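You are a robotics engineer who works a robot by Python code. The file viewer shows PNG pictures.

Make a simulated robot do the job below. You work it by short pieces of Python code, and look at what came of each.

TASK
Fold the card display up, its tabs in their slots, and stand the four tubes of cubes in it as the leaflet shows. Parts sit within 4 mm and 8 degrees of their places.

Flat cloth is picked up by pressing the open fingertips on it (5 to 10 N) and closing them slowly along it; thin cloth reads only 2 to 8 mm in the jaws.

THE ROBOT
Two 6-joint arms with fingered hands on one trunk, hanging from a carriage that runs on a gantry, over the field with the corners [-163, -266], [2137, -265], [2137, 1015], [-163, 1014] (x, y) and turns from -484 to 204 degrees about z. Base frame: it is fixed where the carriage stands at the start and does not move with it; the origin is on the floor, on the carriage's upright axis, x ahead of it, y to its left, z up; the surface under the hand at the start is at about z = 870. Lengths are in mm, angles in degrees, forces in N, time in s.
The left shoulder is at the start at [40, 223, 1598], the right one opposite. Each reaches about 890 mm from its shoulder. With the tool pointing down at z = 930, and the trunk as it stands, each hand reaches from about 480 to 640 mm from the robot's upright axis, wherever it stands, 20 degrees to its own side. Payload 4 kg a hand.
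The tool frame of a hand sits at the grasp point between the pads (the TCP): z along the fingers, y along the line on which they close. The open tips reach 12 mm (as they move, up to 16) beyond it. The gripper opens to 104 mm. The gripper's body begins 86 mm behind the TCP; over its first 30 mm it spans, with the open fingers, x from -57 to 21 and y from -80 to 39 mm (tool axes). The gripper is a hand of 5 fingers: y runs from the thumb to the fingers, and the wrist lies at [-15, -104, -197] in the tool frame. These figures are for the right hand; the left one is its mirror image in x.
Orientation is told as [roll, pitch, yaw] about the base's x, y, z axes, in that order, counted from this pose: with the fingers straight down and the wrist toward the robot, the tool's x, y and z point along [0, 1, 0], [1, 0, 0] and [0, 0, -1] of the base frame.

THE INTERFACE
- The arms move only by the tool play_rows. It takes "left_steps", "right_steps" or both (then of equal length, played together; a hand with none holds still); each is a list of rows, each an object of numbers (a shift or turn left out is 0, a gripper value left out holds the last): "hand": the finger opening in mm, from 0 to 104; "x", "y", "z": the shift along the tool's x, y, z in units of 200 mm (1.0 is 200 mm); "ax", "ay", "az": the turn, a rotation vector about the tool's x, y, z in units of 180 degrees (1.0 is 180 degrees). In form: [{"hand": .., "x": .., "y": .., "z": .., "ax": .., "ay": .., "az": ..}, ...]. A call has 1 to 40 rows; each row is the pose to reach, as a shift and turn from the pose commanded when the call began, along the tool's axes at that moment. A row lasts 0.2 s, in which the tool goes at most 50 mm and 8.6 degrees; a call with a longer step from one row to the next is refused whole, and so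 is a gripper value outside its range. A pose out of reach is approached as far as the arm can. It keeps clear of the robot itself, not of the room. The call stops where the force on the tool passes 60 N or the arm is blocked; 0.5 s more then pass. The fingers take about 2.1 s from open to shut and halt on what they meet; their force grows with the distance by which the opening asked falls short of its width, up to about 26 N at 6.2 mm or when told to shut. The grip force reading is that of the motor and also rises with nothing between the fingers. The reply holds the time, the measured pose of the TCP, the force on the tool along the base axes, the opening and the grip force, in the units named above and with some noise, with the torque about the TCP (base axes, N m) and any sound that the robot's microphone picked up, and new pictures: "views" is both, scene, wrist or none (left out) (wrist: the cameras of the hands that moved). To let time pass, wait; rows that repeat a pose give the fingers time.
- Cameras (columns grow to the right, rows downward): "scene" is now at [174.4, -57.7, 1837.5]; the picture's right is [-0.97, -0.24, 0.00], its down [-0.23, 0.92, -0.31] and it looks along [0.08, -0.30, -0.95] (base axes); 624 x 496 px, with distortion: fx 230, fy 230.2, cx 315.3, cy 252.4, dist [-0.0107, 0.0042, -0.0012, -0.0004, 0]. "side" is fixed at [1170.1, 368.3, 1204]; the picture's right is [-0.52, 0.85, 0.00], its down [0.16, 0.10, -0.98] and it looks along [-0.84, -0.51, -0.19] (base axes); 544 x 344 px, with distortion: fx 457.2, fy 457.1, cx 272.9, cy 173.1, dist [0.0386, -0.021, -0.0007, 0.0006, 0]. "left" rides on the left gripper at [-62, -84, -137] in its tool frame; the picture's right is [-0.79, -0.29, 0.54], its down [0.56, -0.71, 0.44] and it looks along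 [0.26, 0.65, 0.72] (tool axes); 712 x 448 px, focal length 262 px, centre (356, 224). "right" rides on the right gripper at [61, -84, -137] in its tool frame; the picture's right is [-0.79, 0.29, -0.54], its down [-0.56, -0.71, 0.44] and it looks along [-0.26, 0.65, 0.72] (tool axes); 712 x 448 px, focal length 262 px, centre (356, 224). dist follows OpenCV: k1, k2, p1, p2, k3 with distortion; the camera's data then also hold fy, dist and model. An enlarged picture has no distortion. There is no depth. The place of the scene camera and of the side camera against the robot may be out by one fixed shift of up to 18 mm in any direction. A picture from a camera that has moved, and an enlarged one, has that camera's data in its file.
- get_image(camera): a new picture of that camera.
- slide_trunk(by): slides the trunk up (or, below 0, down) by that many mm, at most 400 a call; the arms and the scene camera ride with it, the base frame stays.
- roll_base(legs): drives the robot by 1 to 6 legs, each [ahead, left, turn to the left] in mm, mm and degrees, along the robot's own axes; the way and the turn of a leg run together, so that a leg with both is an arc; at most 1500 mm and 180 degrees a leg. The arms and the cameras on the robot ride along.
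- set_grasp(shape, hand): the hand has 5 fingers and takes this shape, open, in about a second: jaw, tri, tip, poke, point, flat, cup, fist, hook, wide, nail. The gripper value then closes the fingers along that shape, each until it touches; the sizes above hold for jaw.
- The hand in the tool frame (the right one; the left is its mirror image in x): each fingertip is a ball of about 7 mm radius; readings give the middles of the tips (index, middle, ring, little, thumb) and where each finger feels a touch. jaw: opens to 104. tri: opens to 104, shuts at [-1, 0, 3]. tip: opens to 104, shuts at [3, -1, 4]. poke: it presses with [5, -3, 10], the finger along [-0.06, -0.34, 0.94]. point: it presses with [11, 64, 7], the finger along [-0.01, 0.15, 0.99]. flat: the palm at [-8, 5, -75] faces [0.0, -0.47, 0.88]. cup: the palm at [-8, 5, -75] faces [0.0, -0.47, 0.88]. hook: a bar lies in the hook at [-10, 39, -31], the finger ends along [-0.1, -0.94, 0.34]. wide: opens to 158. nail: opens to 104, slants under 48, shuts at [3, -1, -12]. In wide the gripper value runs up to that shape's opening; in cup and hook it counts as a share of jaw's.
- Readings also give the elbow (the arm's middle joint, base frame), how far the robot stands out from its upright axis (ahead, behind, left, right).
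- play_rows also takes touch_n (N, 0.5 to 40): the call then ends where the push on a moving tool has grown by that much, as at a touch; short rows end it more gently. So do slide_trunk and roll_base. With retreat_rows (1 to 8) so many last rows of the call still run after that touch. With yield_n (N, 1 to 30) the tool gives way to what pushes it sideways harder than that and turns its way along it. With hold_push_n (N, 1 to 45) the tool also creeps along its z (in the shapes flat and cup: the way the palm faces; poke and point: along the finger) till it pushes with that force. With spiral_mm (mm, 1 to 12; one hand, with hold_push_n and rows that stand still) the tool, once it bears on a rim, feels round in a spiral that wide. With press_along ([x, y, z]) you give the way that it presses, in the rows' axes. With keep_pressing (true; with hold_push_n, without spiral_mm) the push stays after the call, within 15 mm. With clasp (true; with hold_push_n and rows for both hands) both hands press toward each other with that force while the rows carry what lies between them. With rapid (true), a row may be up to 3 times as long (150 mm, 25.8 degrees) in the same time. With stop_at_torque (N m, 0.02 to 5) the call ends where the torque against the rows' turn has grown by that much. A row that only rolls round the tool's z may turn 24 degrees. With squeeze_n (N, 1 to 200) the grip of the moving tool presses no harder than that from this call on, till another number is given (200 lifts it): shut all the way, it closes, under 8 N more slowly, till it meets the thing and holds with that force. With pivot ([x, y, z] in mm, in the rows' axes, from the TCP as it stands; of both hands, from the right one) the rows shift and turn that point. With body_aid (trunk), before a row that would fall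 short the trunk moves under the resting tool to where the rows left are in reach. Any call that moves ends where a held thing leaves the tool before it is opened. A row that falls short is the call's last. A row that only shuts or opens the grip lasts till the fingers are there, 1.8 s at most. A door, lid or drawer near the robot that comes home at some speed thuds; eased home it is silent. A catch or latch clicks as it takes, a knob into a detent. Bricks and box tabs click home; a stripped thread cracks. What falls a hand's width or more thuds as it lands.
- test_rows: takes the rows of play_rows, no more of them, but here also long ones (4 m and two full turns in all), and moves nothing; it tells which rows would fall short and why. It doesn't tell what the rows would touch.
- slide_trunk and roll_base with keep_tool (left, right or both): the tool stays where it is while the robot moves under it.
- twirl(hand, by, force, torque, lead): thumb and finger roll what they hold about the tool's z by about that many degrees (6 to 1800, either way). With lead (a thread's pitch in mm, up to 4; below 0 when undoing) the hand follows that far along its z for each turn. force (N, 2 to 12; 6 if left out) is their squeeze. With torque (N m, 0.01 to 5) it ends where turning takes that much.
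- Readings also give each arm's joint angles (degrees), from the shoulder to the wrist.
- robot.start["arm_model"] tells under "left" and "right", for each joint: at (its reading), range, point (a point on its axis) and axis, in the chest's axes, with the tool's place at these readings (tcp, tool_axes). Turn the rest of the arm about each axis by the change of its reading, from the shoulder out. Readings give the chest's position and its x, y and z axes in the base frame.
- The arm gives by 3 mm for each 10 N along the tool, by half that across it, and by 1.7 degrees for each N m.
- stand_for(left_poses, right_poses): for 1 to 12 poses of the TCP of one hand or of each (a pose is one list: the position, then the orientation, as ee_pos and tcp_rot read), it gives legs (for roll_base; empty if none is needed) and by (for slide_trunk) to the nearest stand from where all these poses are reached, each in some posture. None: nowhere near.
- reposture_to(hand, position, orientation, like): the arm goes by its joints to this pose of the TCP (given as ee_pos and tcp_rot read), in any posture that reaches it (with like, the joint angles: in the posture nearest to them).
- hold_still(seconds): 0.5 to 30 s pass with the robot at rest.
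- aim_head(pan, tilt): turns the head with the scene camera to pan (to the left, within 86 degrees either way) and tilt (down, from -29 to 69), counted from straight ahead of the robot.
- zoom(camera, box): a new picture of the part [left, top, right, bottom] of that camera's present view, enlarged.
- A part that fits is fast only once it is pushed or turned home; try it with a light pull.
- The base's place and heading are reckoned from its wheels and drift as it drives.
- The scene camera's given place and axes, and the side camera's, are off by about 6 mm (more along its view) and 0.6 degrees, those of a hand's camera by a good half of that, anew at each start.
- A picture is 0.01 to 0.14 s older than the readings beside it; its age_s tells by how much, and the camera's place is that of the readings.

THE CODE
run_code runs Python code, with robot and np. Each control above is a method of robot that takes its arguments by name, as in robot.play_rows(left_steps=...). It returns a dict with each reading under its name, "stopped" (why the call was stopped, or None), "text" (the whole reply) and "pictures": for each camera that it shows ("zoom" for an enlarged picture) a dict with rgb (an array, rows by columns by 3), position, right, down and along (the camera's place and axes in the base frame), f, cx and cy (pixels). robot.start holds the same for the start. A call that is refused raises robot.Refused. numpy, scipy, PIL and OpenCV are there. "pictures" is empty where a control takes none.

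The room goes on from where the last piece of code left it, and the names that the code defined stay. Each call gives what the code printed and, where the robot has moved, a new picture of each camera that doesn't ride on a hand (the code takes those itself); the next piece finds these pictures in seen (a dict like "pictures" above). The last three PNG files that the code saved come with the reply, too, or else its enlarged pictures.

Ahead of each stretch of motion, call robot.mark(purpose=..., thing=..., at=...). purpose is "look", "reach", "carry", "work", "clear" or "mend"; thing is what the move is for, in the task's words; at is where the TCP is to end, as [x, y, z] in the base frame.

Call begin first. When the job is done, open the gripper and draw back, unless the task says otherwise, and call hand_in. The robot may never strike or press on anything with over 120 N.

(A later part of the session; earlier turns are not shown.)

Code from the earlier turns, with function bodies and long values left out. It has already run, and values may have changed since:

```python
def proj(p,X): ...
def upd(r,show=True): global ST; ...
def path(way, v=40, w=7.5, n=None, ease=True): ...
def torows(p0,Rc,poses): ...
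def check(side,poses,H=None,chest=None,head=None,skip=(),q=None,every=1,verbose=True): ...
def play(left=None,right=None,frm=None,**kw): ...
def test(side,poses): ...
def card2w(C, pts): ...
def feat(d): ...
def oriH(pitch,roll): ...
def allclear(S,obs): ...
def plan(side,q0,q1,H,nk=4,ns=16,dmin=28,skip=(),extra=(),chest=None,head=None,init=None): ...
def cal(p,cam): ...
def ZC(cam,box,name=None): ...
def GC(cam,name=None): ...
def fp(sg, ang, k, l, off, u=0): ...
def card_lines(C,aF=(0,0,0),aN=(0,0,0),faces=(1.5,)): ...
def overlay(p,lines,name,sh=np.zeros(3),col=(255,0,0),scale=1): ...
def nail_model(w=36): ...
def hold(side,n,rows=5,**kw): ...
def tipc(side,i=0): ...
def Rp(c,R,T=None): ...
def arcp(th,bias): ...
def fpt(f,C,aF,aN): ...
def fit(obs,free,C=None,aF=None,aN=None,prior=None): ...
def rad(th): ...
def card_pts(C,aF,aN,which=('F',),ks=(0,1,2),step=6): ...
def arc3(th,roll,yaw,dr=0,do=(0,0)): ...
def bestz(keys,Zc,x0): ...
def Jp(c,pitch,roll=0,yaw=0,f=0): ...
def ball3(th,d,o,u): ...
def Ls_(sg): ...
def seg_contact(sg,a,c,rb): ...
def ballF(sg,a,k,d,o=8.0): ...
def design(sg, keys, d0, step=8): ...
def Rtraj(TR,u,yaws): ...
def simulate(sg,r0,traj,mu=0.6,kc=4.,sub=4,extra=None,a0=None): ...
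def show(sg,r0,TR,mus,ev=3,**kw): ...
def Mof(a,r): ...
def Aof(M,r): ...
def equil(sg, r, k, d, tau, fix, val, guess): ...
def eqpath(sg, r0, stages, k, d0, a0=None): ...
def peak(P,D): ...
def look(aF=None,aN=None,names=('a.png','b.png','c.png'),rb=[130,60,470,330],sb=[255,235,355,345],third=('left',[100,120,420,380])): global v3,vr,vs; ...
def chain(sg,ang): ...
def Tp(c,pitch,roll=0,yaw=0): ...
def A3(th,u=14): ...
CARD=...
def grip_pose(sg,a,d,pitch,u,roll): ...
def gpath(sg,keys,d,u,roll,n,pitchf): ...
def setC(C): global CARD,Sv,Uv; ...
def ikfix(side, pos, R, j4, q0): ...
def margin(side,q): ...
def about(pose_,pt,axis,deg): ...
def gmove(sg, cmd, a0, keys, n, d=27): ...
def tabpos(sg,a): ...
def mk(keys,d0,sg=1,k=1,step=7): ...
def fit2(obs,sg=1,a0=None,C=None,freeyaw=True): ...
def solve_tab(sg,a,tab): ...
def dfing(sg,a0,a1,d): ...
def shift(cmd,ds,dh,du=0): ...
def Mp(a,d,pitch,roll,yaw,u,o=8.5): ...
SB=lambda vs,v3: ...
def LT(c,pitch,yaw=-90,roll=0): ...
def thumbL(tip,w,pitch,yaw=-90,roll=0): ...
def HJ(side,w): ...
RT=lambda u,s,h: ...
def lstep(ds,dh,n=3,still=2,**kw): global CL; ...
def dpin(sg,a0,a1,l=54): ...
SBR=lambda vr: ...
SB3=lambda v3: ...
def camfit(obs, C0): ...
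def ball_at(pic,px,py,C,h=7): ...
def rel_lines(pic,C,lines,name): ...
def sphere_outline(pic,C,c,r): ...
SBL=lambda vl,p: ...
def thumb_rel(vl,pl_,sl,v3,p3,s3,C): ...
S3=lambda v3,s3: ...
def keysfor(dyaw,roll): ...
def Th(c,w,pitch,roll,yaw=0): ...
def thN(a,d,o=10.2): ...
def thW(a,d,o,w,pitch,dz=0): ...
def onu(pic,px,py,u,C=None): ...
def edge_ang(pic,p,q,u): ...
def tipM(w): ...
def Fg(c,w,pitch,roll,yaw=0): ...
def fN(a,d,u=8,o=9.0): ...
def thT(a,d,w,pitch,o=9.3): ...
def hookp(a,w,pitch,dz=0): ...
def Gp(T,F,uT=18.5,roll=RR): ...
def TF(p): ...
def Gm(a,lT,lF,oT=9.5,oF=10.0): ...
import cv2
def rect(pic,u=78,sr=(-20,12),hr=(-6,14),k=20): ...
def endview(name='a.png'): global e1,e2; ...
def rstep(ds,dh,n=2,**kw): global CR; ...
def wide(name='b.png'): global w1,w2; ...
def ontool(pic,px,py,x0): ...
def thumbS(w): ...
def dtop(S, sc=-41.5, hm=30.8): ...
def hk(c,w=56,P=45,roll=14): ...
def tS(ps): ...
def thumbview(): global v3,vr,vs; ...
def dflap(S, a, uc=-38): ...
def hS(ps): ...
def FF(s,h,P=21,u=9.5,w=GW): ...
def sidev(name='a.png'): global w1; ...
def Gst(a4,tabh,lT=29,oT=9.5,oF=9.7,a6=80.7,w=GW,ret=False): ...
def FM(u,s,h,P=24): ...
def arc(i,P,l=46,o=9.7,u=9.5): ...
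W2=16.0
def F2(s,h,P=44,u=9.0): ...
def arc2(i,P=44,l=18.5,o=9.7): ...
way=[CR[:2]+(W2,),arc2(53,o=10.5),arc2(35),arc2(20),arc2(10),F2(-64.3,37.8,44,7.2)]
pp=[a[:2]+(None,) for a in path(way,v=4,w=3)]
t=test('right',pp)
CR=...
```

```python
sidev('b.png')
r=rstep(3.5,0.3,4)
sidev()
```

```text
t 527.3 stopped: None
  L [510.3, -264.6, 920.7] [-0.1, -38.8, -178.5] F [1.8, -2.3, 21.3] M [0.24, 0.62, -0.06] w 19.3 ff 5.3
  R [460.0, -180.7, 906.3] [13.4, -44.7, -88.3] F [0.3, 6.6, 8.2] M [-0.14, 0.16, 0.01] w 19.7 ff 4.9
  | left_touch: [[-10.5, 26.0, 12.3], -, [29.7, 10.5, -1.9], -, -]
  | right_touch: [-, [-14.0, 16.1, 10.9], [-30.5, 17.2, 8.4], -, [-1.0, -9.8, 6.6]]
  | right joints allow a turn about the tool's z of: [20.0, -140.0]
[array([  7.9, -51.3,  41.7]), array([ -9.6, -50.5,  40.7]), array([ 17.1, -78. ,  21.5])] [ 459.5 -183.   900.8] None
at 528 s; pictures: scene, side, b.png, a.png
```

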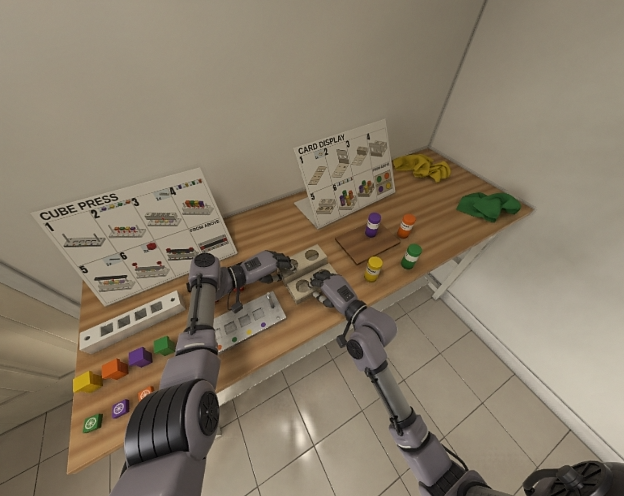

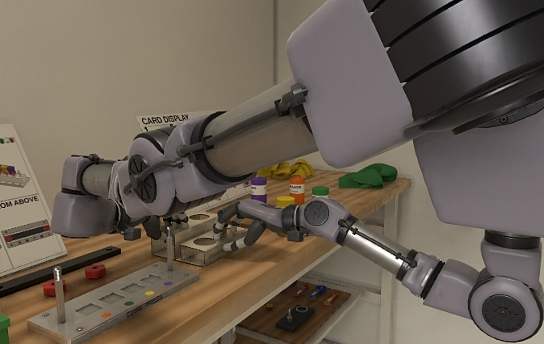

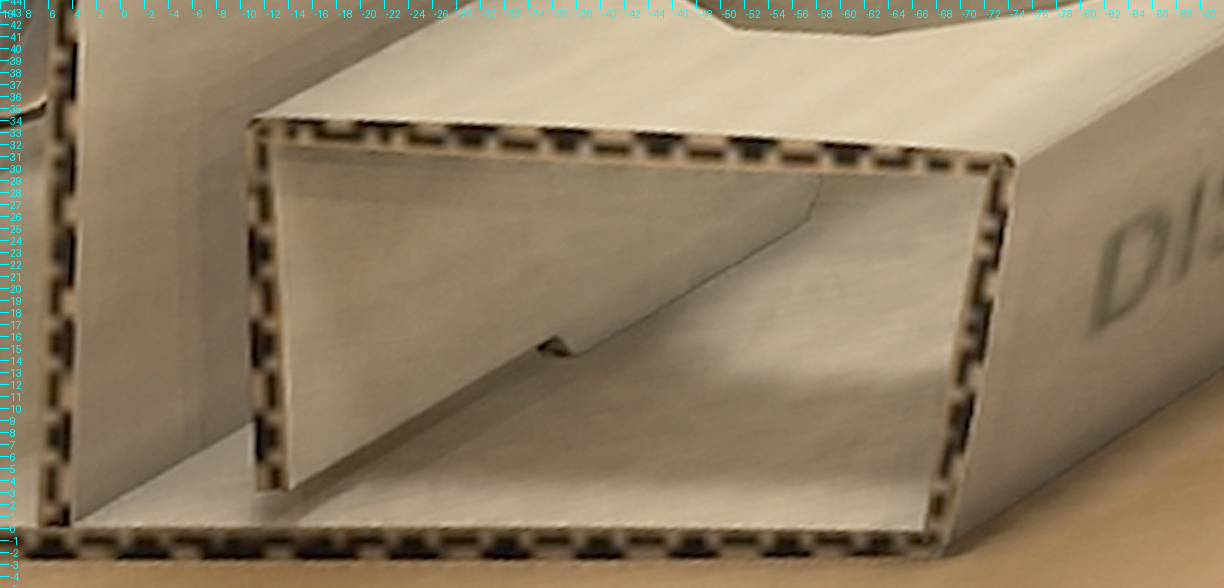

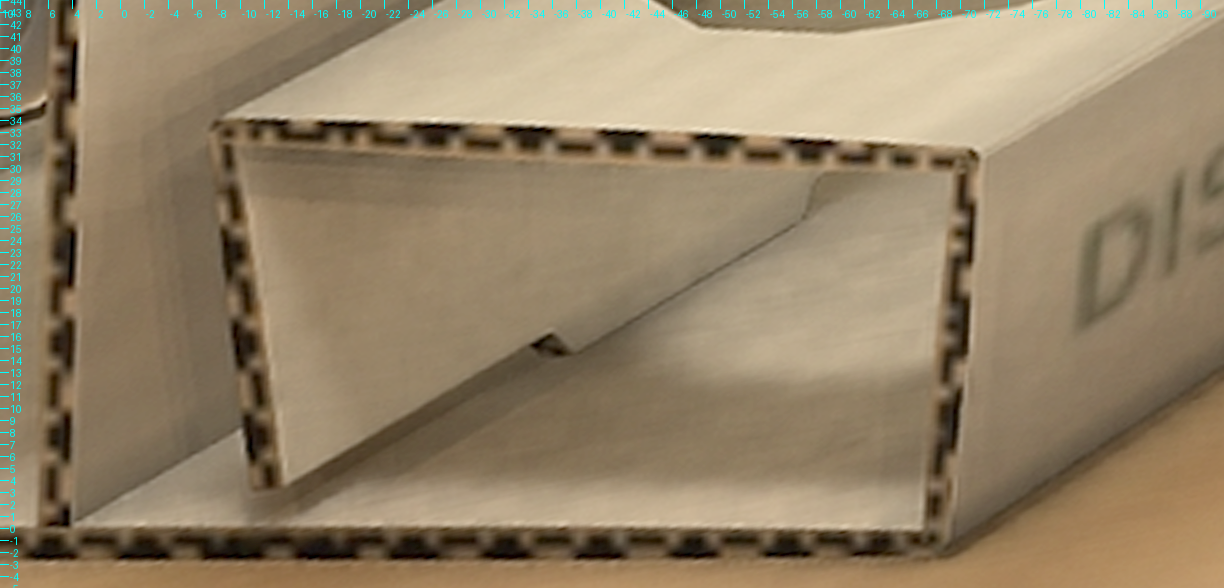

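```python
r=rstep(1.5,0.7,3)
sidev()
```

```text
t 530.5 stopped: None
  L [510.3, -264.7, 920.7] [-0.1, -38.8, -178.4] F [1.7, -2.1, 21.3] M [0.26, 0.63, 0.01] w 19.3 ff 4.9
  R [459.6, -182.5, 905.6] [13.7, -44.6, -88.6] F [0.7, 8.6, 9.1] M [-0.1, 0.14, 0.01] w 19.9 ff 5.2
  | left_touch: [[-11.2, 26.5, 11.3], -, [29.8, 10.2, -1.7], -, -]
  | right_touch: [-, [-14.2, 16.5, 12.2], [-30.9, 17.2, 8.5], -, [-1.4, -12.1, 7.7]]
  | right joints allow a turn about the tool's z of: [20.0, -140.0]
[array([  7.4, -49.5,  40.9]), array([-10.1, -48.7,  39.8]), array([ 16.1, -75.8,  21.4])] [ 459.5 -184.5  901.5] None
at 531 s; pictures: scene, side, a.png
```

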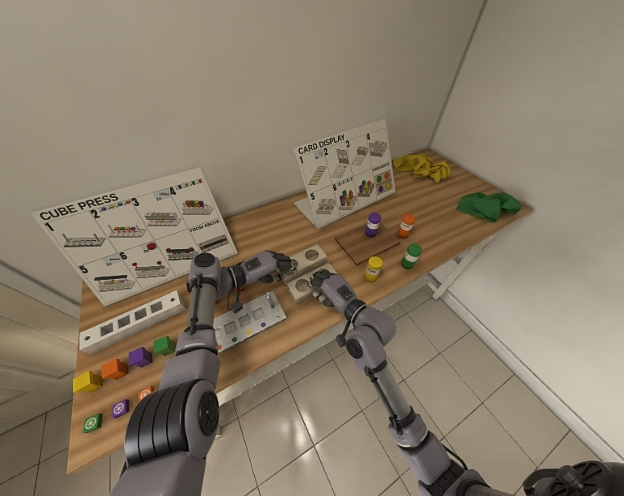

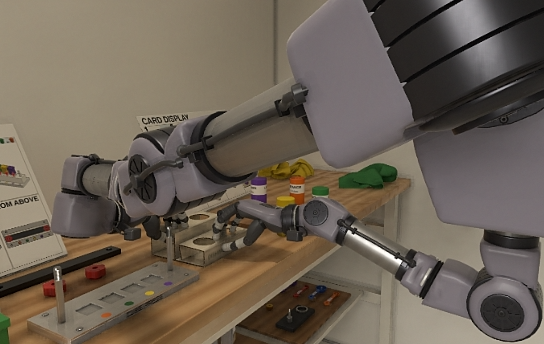

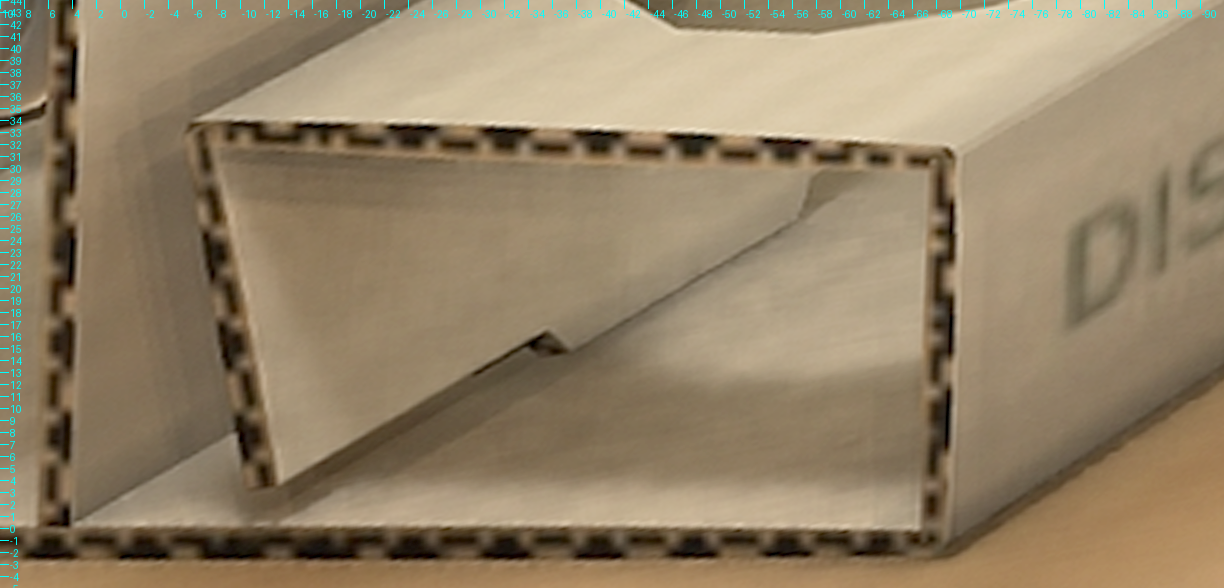

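```python
r=rstep(-0.6,1.1,2)
sidev()
```

```text
t 533.5 stopped: None
  L [510.2, -264.8, 920.8] [-0.1, -38.8, -178.4] F [1.8, -2.4, 21.0] M [0.22, 0.61, -0.01] w 19.3 ff 4.8
  R [459.6, -182.8, 905.6] [13.7, -44.5, -88.6] F [-0.7, 5.6, 7.0] M [-0.08, 0.13, 0.0] w 19.9 ff 4.7
  | left_touch: [[-10.9, 26.4, 11.5], -, [30.2, 8.8, -2.2], -, -]
  | right_touch: [-, [-14.6, 16.8, 11.7], [-31.0, 17.3, 7.7], -, [-1.6, -10.6, 6.9]]
  | right joints allow a turn about the tool's z of: [20.0, -140.0]
[array([  7. , -49.2,  42.1]), array([-10.1, -48.4,  39.8]), array([ 16.1, -75.5,  21.4])] [ 459.5 -183.9  902.6] None
at 534 s; pictures: scene, side, a.png
```

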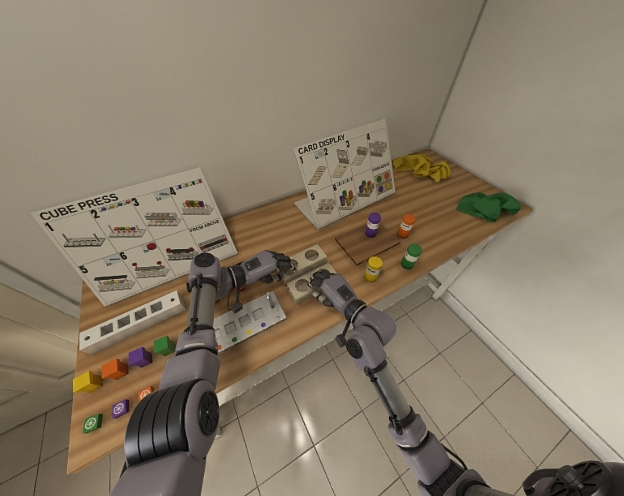

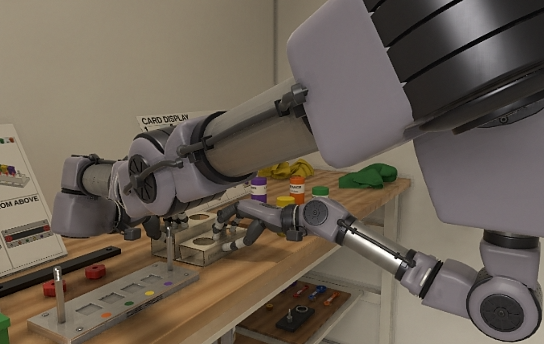

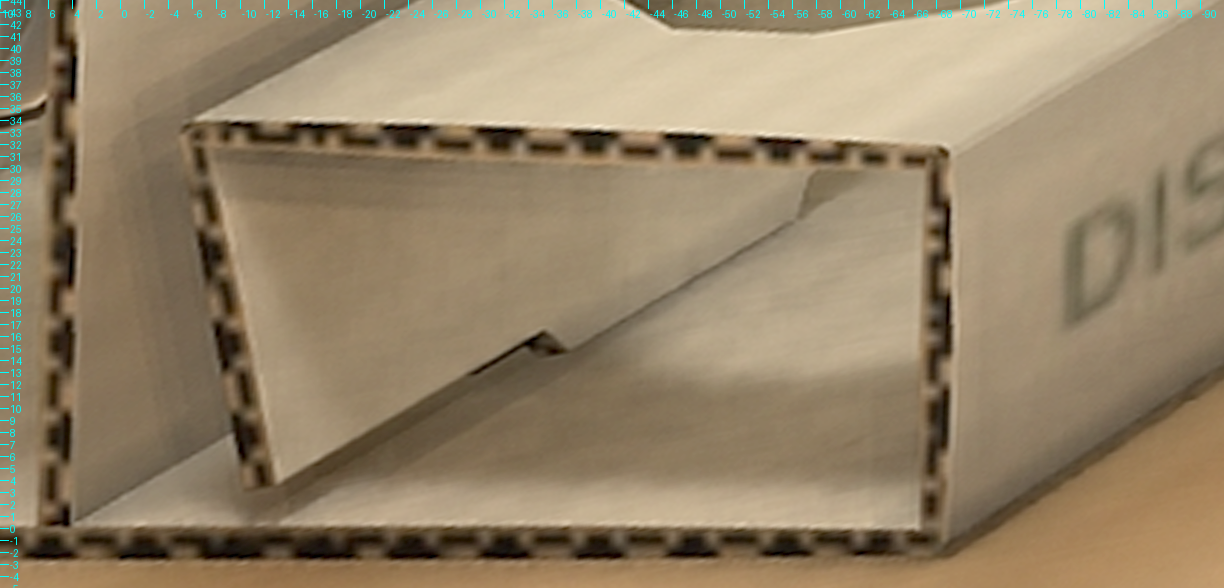

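```python
r=rstep(-0.6,0.9,2)
sidev()
```

```text
t 536.5 stopped: None
  L [510.3, -264.8, 920.7] [-0.1, -38.8, -178.4] F [1.5, -2.2, 20.5] M [0.19, 0.64, -0.01] w 19.3 ff 4.6
  R [459.5, -182.8, 905.8] [13.9, -44.4, -88.6] F [-0.1, 4.7, 5.3] M [-0.05, 0.07, -0.02] w 19.8 ff 5.4
  | left_touch: [[-11.7, 26.3, 12.1], -, [29.6, 10.6, -1.7], -, -]
  | right_touch: [-, [-14.0, 17.6, 12.1], [-30.9, 17.1, 7.8], -, [-1.2, -11.4, 6.2]]
  | right joints allow a turn about the tool's z of: [20.0, -140.0]
[array([  6.9, -49.2,  42.2]), array([-10.2, -48.3,  39.9]), array([ 16. , -75.5,  21.6])] [ 459.5 -183.3  903.5] None
at 537 s; pictures: scene, side, a.png
```

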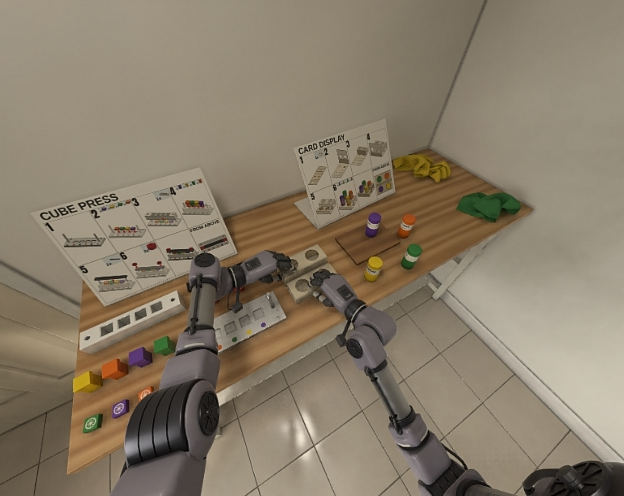

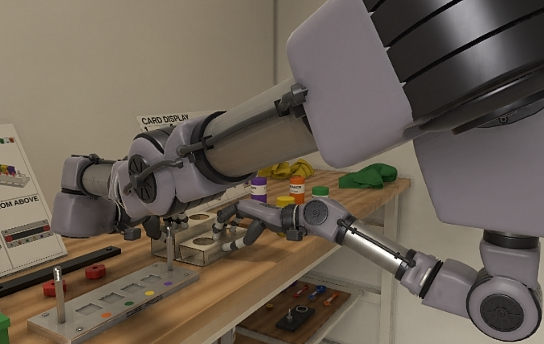

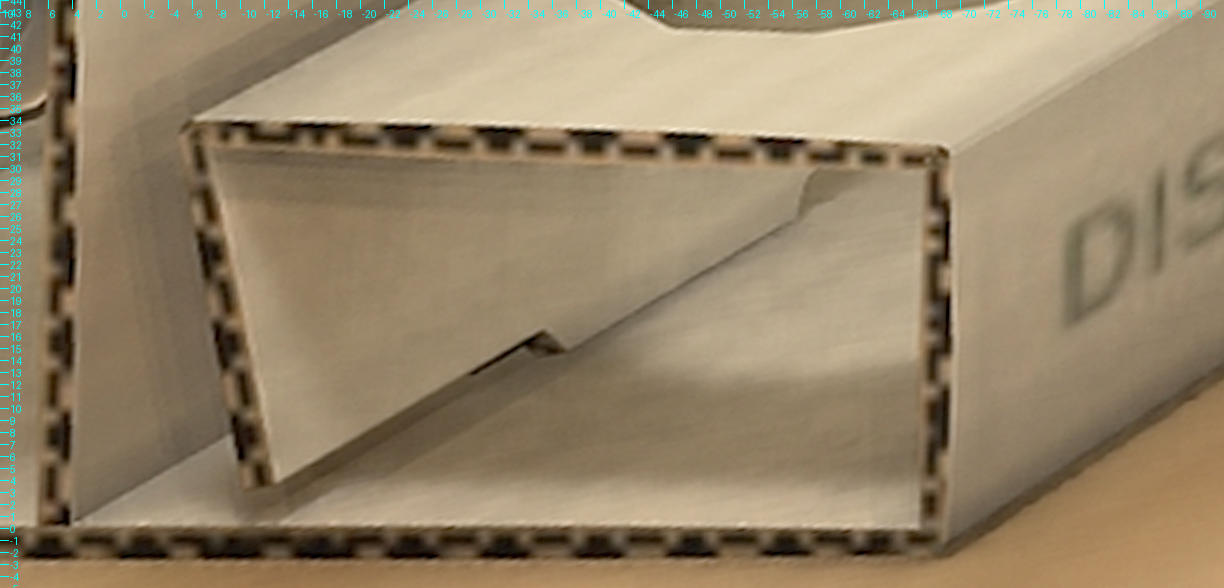

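```python
r=rstep(-0.3,0.7,2)
sidev()
```

```text
t 539.8 stopped: None
  L [510.2, -264.9, 920.8] [-0.1, -38.8, -178.5] F [0.7, -1.9, 20.6] M [0.19, 0.57, -0.04] w 19.3 ff 4.1
  R [459.6, -182.5, 905.9] [13.8, -44.3, -88.6] F [0.4, 2.5, 2.4] M [-0.06, 0.05, 0.0] w 19.7 ff 4.7
  | left_touch: [[-10.6, 25.4, 11.8], -, [29.5, 8.8, -1.8], -, -]
  | right_touch: [-, [-14.5, 17.0, 12.1], [-31.7, 17.5, 8.1], -, [-0.1, -10.3, 6.1]]
  | right joints allow a turn about the tool's z of: [20.0, -140.0]
[array([  7.2, -49.5,  41.2]), array([-10.1, -48.7,  40. ]), array([ 16.1, -75.8,  21.7])] [ 459.5 -183.   904.2] None
at 540 s; pictures: scene, side, a.png
```

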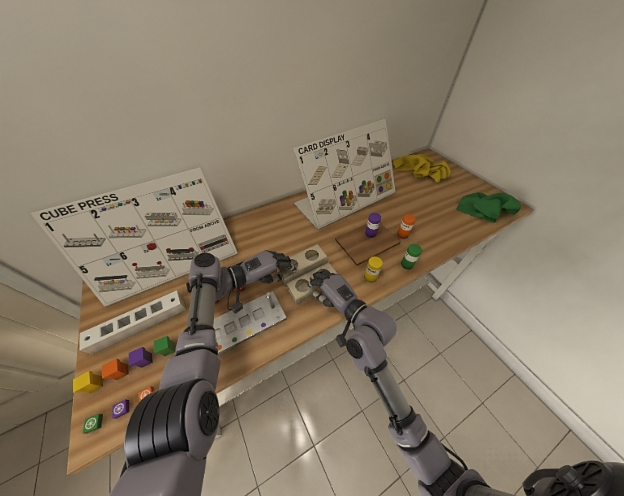

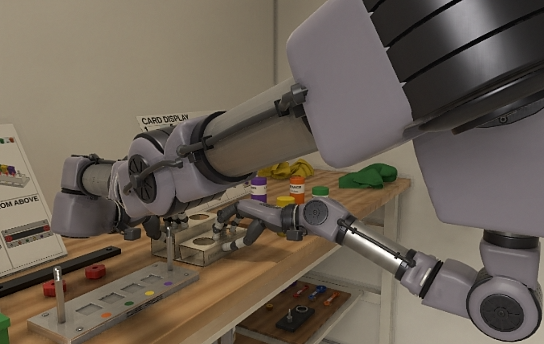

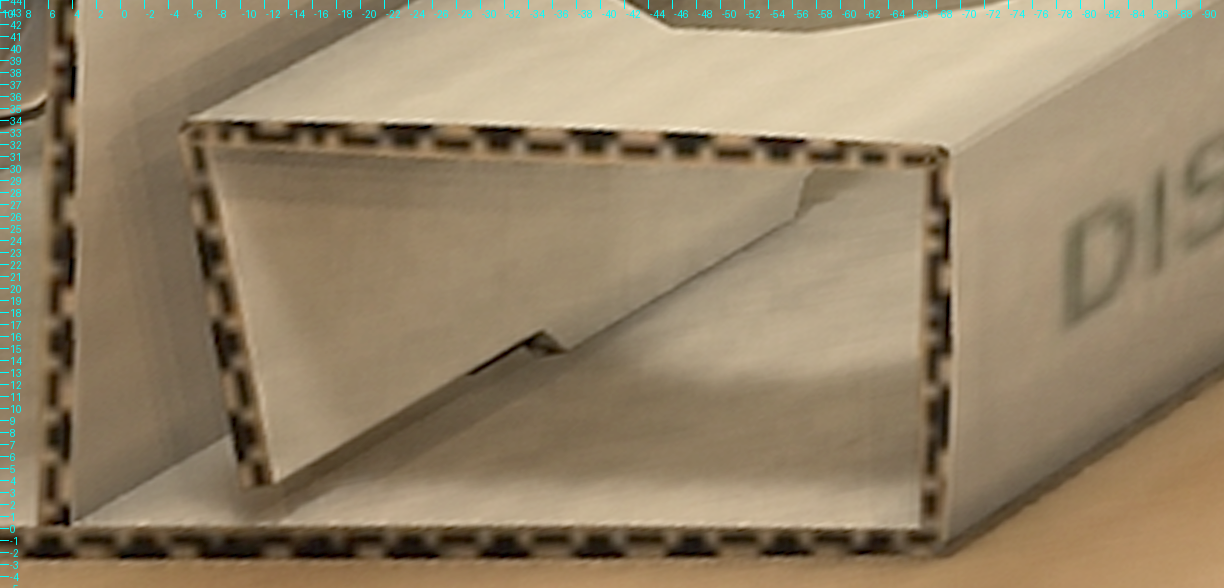

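```python
r=rstep(0.0,0.6,2)
sidev()
```

```text
t 542.8 stopped: None
  L [510.2, -264.9, 920.7] [-0.1, -38.8, -178.5] F [1.2, -2.2, 21.1] M [0.25, 0.63, -0.04] w 19.3 ff 5.5
  R [459.6, -182.5, 906.0] [13.8, -44.3, -88.6] F [-0.9, 2.1, 3.6] M [-0.09, 0.07, 0.05] w 19.8 ff 4.6
  | left_touch: [[-11.1, 26.4, 11.8], -, [30.7, 8.9, -1.4], -, -]
  | right_touch: [-, [-14.1, 15.3, 11.9], [-31.0, 16.0, 8.2], -, [-0.8, -10.3, 6.3]]
  | right joints allow a turn about the tool's z of: [20.0, -140.0]
[array([  7.2, -49.5,  41.3]), array([-10.6, -49.4,  40.7]), array([ 16.1, -75.8,  21.8])] [ 459.5 -183.   904.8] None
at 543 s; pictures: scene, side, a.png
```

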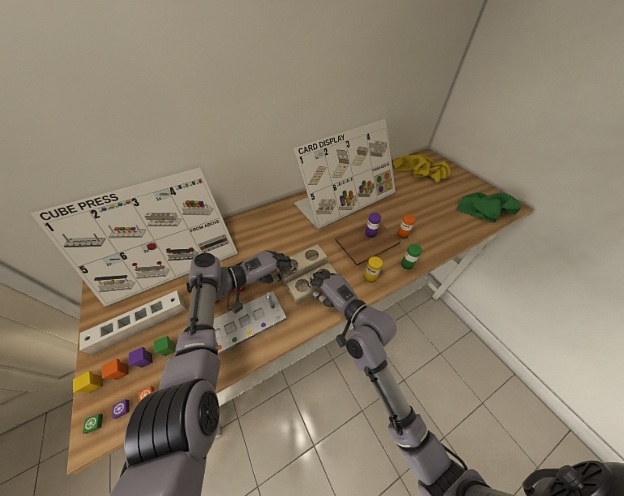

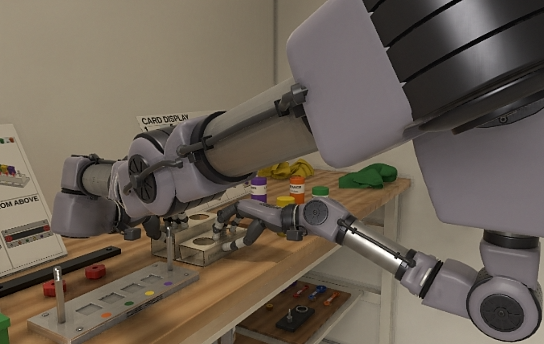

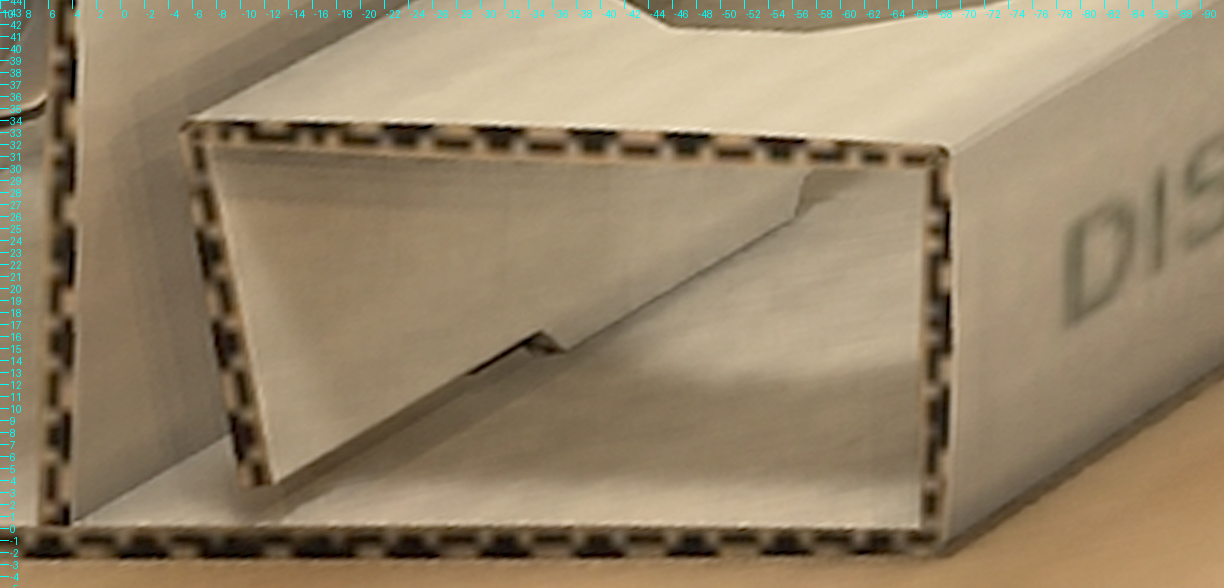

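```python
r=rstep(0.0,0.7,2)
sidev()
```

```text
t 545.9 stopped: None
  L [510.3, -264.8, 920.7] [-0.1, -38.8, -178.4] F [1.9, -3.5, 21.9] M [0.23, 0.59, -0.02] w 19.3 ff 5.4
  R [459.2, -181.5, 906.3] [13.8, -44.3, -88.6] F [0.1, 3.8, 3.4] M [-0.06, 0.09, -0.02] w 19.7 ff 5.2
  | left_touch: [[-10.4, 26.1, 11.3], -, [30.2, 8.8, -1.7], -, -]
  | right_touch: [-, [-13.8, 16.8, 11.8], [-30.5, 16.3, 8.2], -, [-0.7, -9.4, 5.4]]
  | right joints allow a turn about the tool's z of: [20.0, -140.0]
[array([  6.8, -50.5,  41.6]), array([-10.7, -50.6,  40.1]), array([ 15.7, -76.8,  22.1])] [ 459.5 -183.   905.5] None
at 546 s; pictures: scene, side, a.png
```

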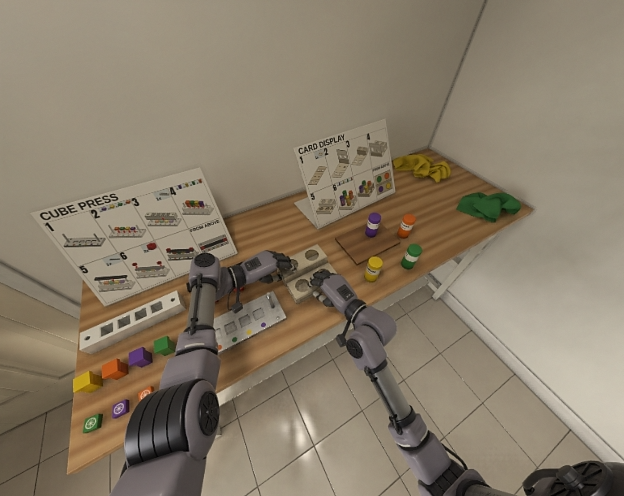

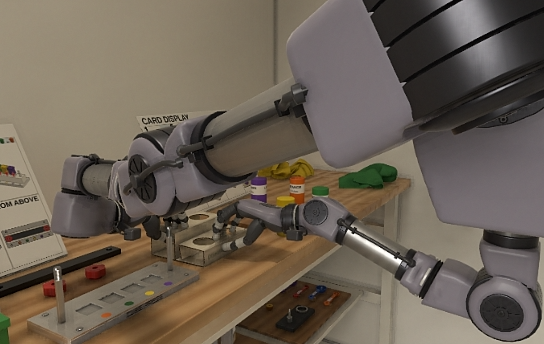

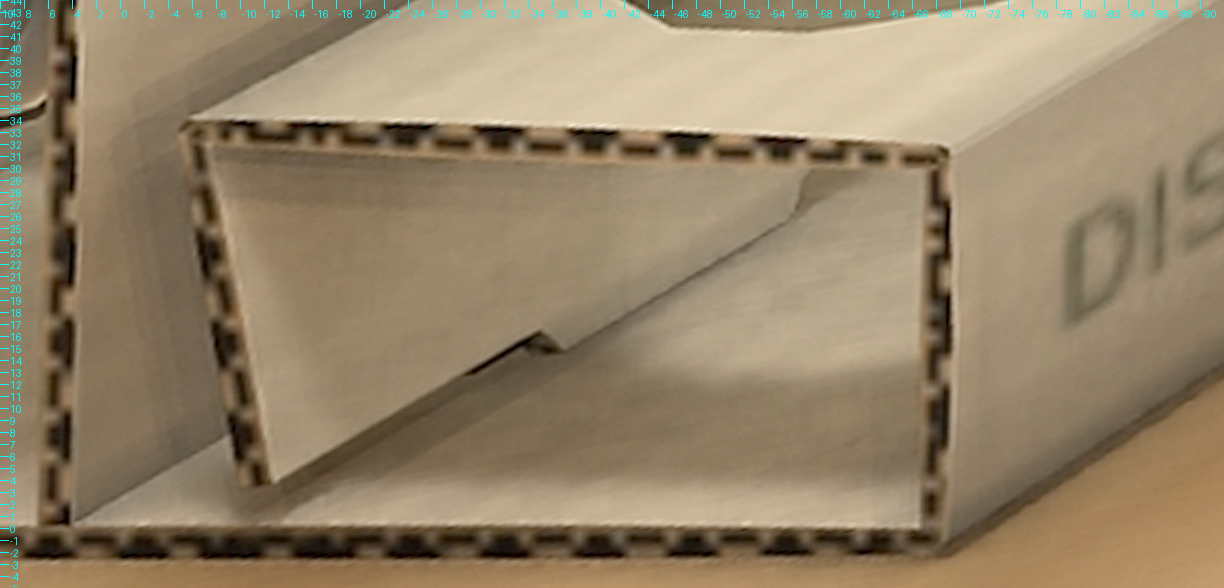

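```python
r=rstep(-0.2,0.7,2)
sidev()
```

```text
t 549.0 stopped: None
  L [510.3, -264.8, 920.7] [-0.1, -38.8, -178.4] F [1.0, -2.3, 20.9] M [0.23, 0.6, -0.02] w 19.3 ff 4.4
  R [459.2, -181.7, 906.5] [13.9, -44.2, -88.6] F [-0.5, 3.8, 2.1] M [-0.01, 0.07, 0.04] w 19.4 ff 4.9
  | left_touch: [[-11.2, 25.4, 11.7], -, [30.7, 8.4, -1.8], -, -]
  | right_touch: [-, [-14.0, 16.3, 12.0], [-31.3, 16.3, 8.3], -, [-1.2, -9.5, 5.8]]
  | right joints allow a turn about the tool's z of: [20.0, -140.0]
[array([  6.8, -50.2,  41.8]), array([-10.7, -50.4,  40.2]), array([ 15.7, -76.6,  22.3])] [ 459.5 -182.8  906.2] None
at 549 s; pictures: scene, side, a.png
```

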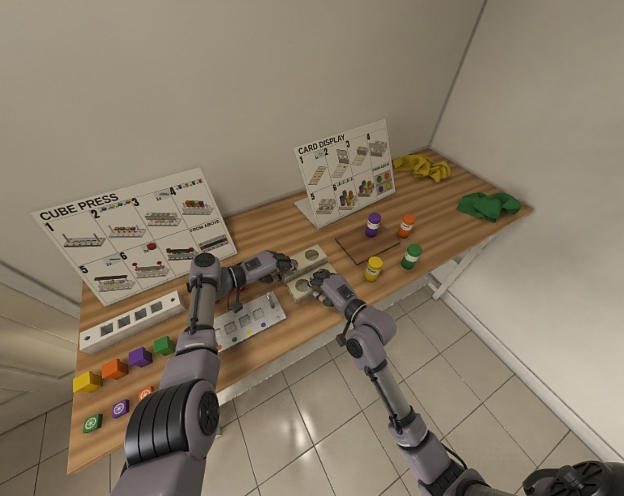

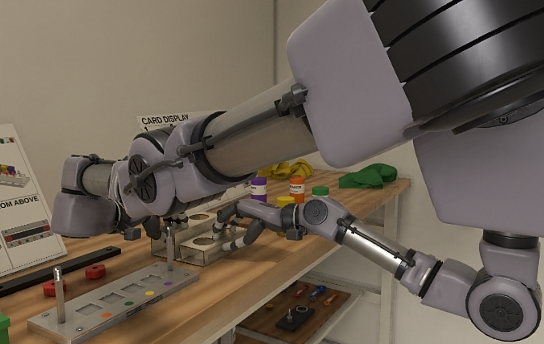

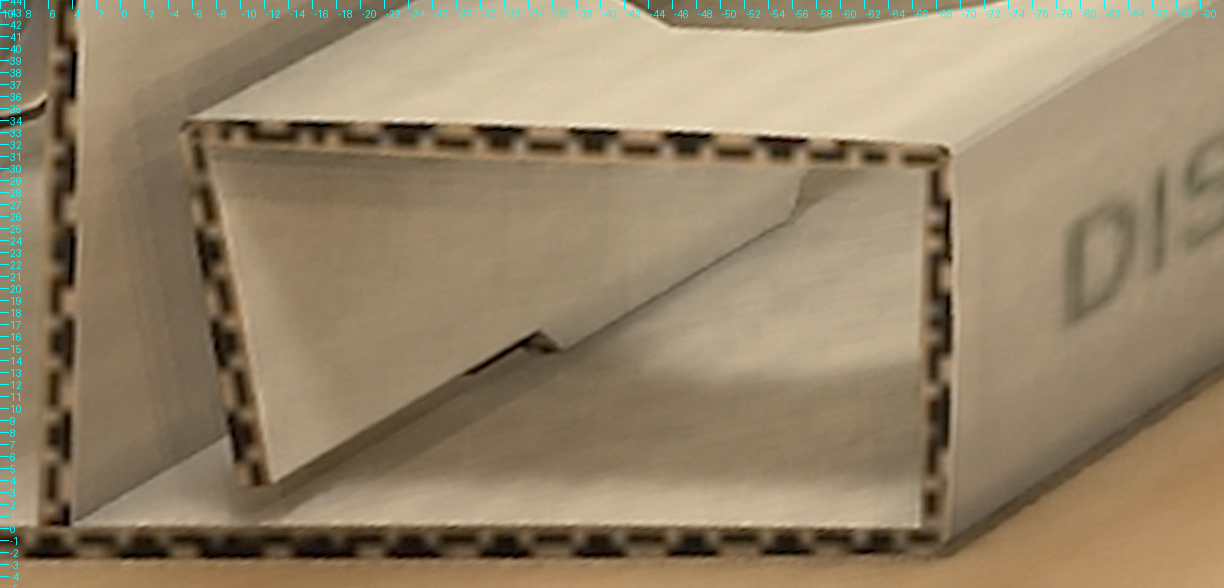

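```python
def strip():
    z=ZC('side',[174,246,200,268]);ss=np.arange(2,-18,-.1);hh=np.arange(9,1,-.1);S_,H_=np.meshgrid(ss,hh)
    X=card2w(CARD,np.c_[np.full(S_.size,78),S_.ravel(),H_.ravel()]);px=proj(z,X).astype(np.float32).reshape(S_.shape+(2,))
    return cv2.remap(z['rgb'],px[...,0],px[...,1],cv2.INTER_CUBIC).mean(2).astype(np.float32)
S0_=strip();TP=S0_[10:65,105:155]
def tabmove():
    m=cv2.matchTemplate(strip(),TP,cv2.TM_CCOEFF_NORMED);y,x=np.unravel_index(m.argmax(),m.shape);return (105-x)/10,(10-y)/10,round(float(m.max()),2)
print(tabmove())
for i in range(6):
    C0=CR;ps=[shift(C0,-0.1,0.4)]*2
    r=upd(robot.play_rows(right_steps=torows(*C0[:2],ps)),False);CR=ps[-1]
    tm=tabmove();print(i,tm,r['right_ft_force'],r['right_gripper_width'],r['right_finger_force'],r['stopped'],'click' in r['text'])
    if abs(tm[0])>0.35 or tm[2]<.8 or 'click' in r['text'] or r['stopped']: break
sidev()
```

```text
(np.float64(0.0), np.float64(0.0), 1.0)
0 (np.float64(3.9), np.float64(-0.2), 0.87) [-0.4, 2.7, 0.7] 19.3 4.6 None False
at 553 s; pictures: scene, side, a.png
```

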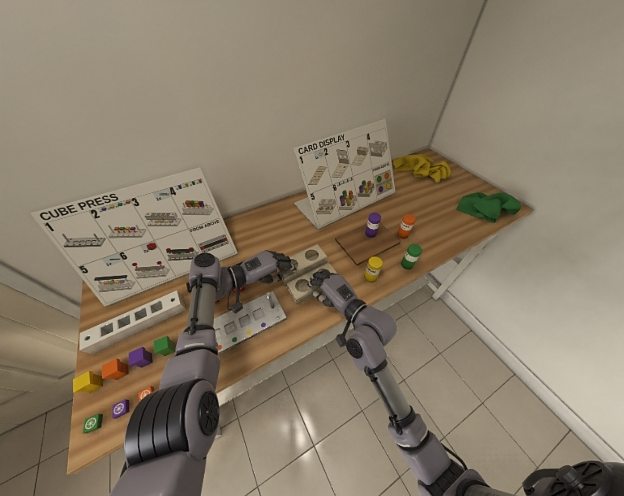

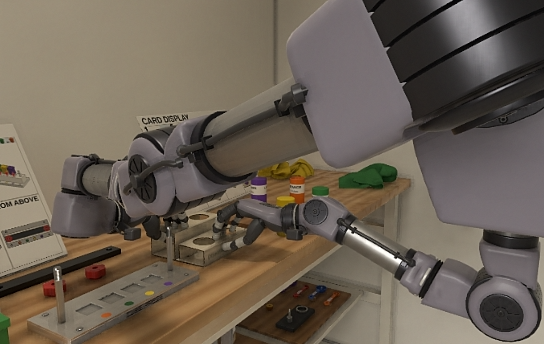

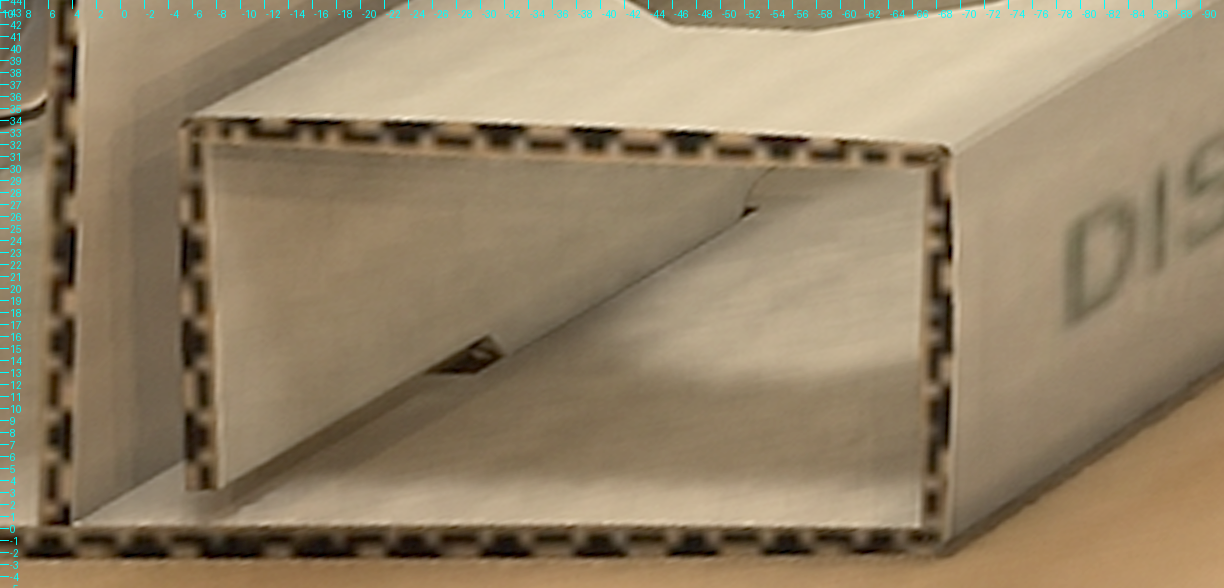

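```python
r=upd(robot.hold_still(seconds=0.5))
sidev();endview('b.png');z1=ZC('side',[178,242,204,264],'c.png')
```

```text
t 555.5 stopped: None
  L [510.2, -264.9, 920.7] [-0.1, -38.8, -178.4] F [0.8, -2.7, 21.9] M [0.21, 0.59, 0.04] w 19.3 ff 5.0
  R [460.1, -181.7, 905.3] [13.8, -44.3, -88.6] F [-1.1, 2.4, 1.6] M [-0.06, 0.08, -0.03] w 18.6 ff 4.6
  | left_mean force: [1.63, -1.86, 21.24]
  | left_touch: [[-11.1, 25.8, 12.4], -, [30.4, 9.2, -2.2], -, -]
  | right_mean force: [-0.27, 3.13, 1.54]
  | right_touch: [-, [-14.0, 13.2, 11.1], [-31.3, 14.3, 7.2], -, [-2.2, -9.6, 5.7]]
at 558 s; pictures: scene, side, a.png, b.png, c.png
```

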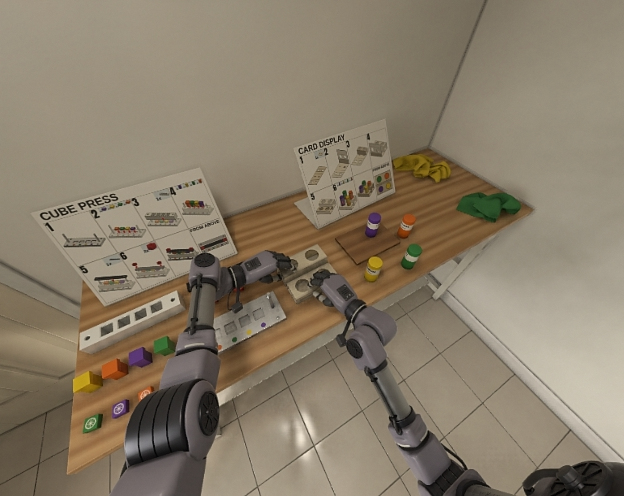

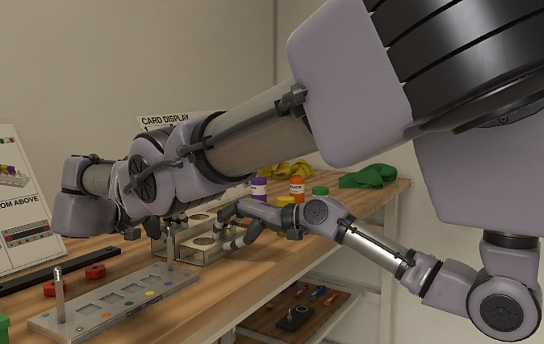

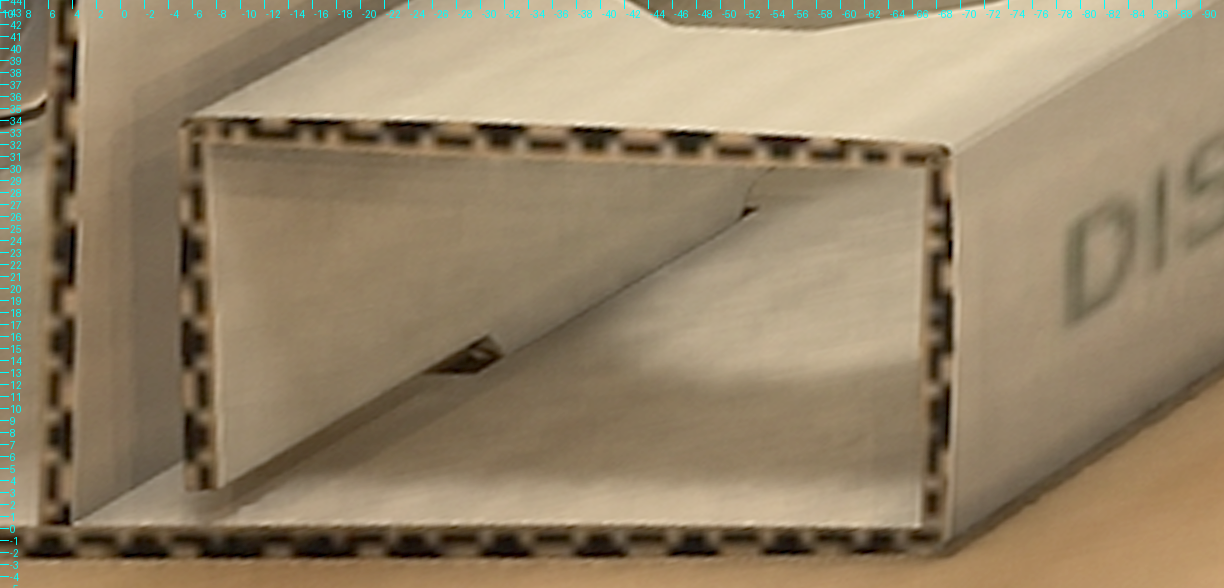

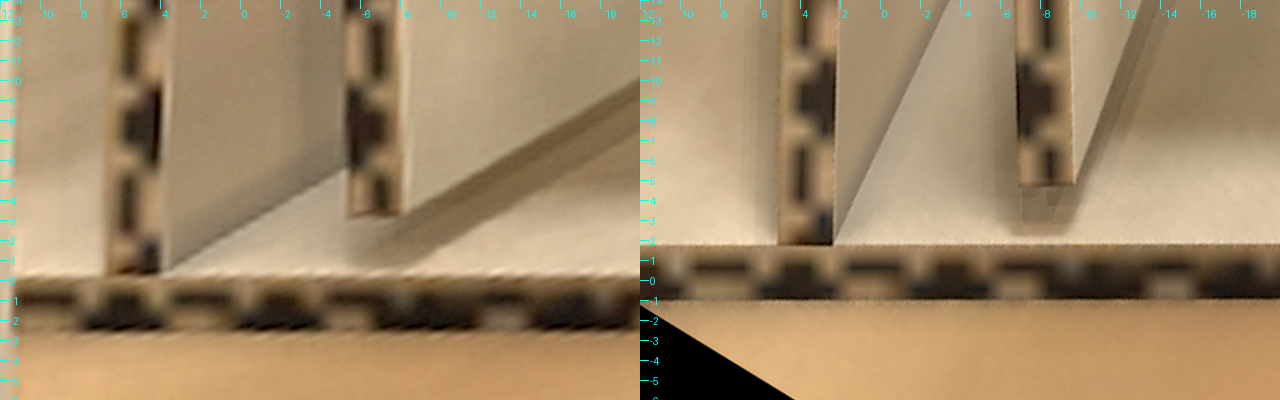

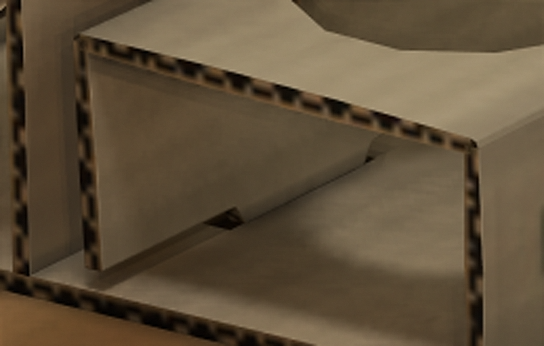

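```python
r=rstep(0.3,-5.0,4)
sidev();endview('b.png')
```

```text
t 561.1 stopped: None
  L [510.3, -264.8, 920.7] [-0.1, -38.8, -178.4] F [0.6, -1.3, 21.1] M [0.25, 0.59, 0.0] w 19.3 ff 5.3
  R [458.2, -181.7, 905.9] [13.6, -44.8, -88.5] F [1.5, 6.0, 8.9] M [-0.15, 0.17, -0.01] w 18.7 ff 5.0
  | left_touch: [[-10.6, 25.8, 11.3], -, [28.7, 10.3, -2.1], -, -]
  | right_touch: [-, [-14.0, 14.7, 10.3], [-31.0, 14.8, 7.5], -, [-1.2, -9.2, 6.4]]
  | right joints allow a turn about the tool's z of: [20.0, -140.0]
[array([  5.8, -51.8,  40.9]), array([-12.1, -51.2,  40.6]), array([ 14.7, -76.6,  21.7])] [ 459.5 -183.   901.6] None
at 563 s; pictures: scene, side, a.png, b.png
```

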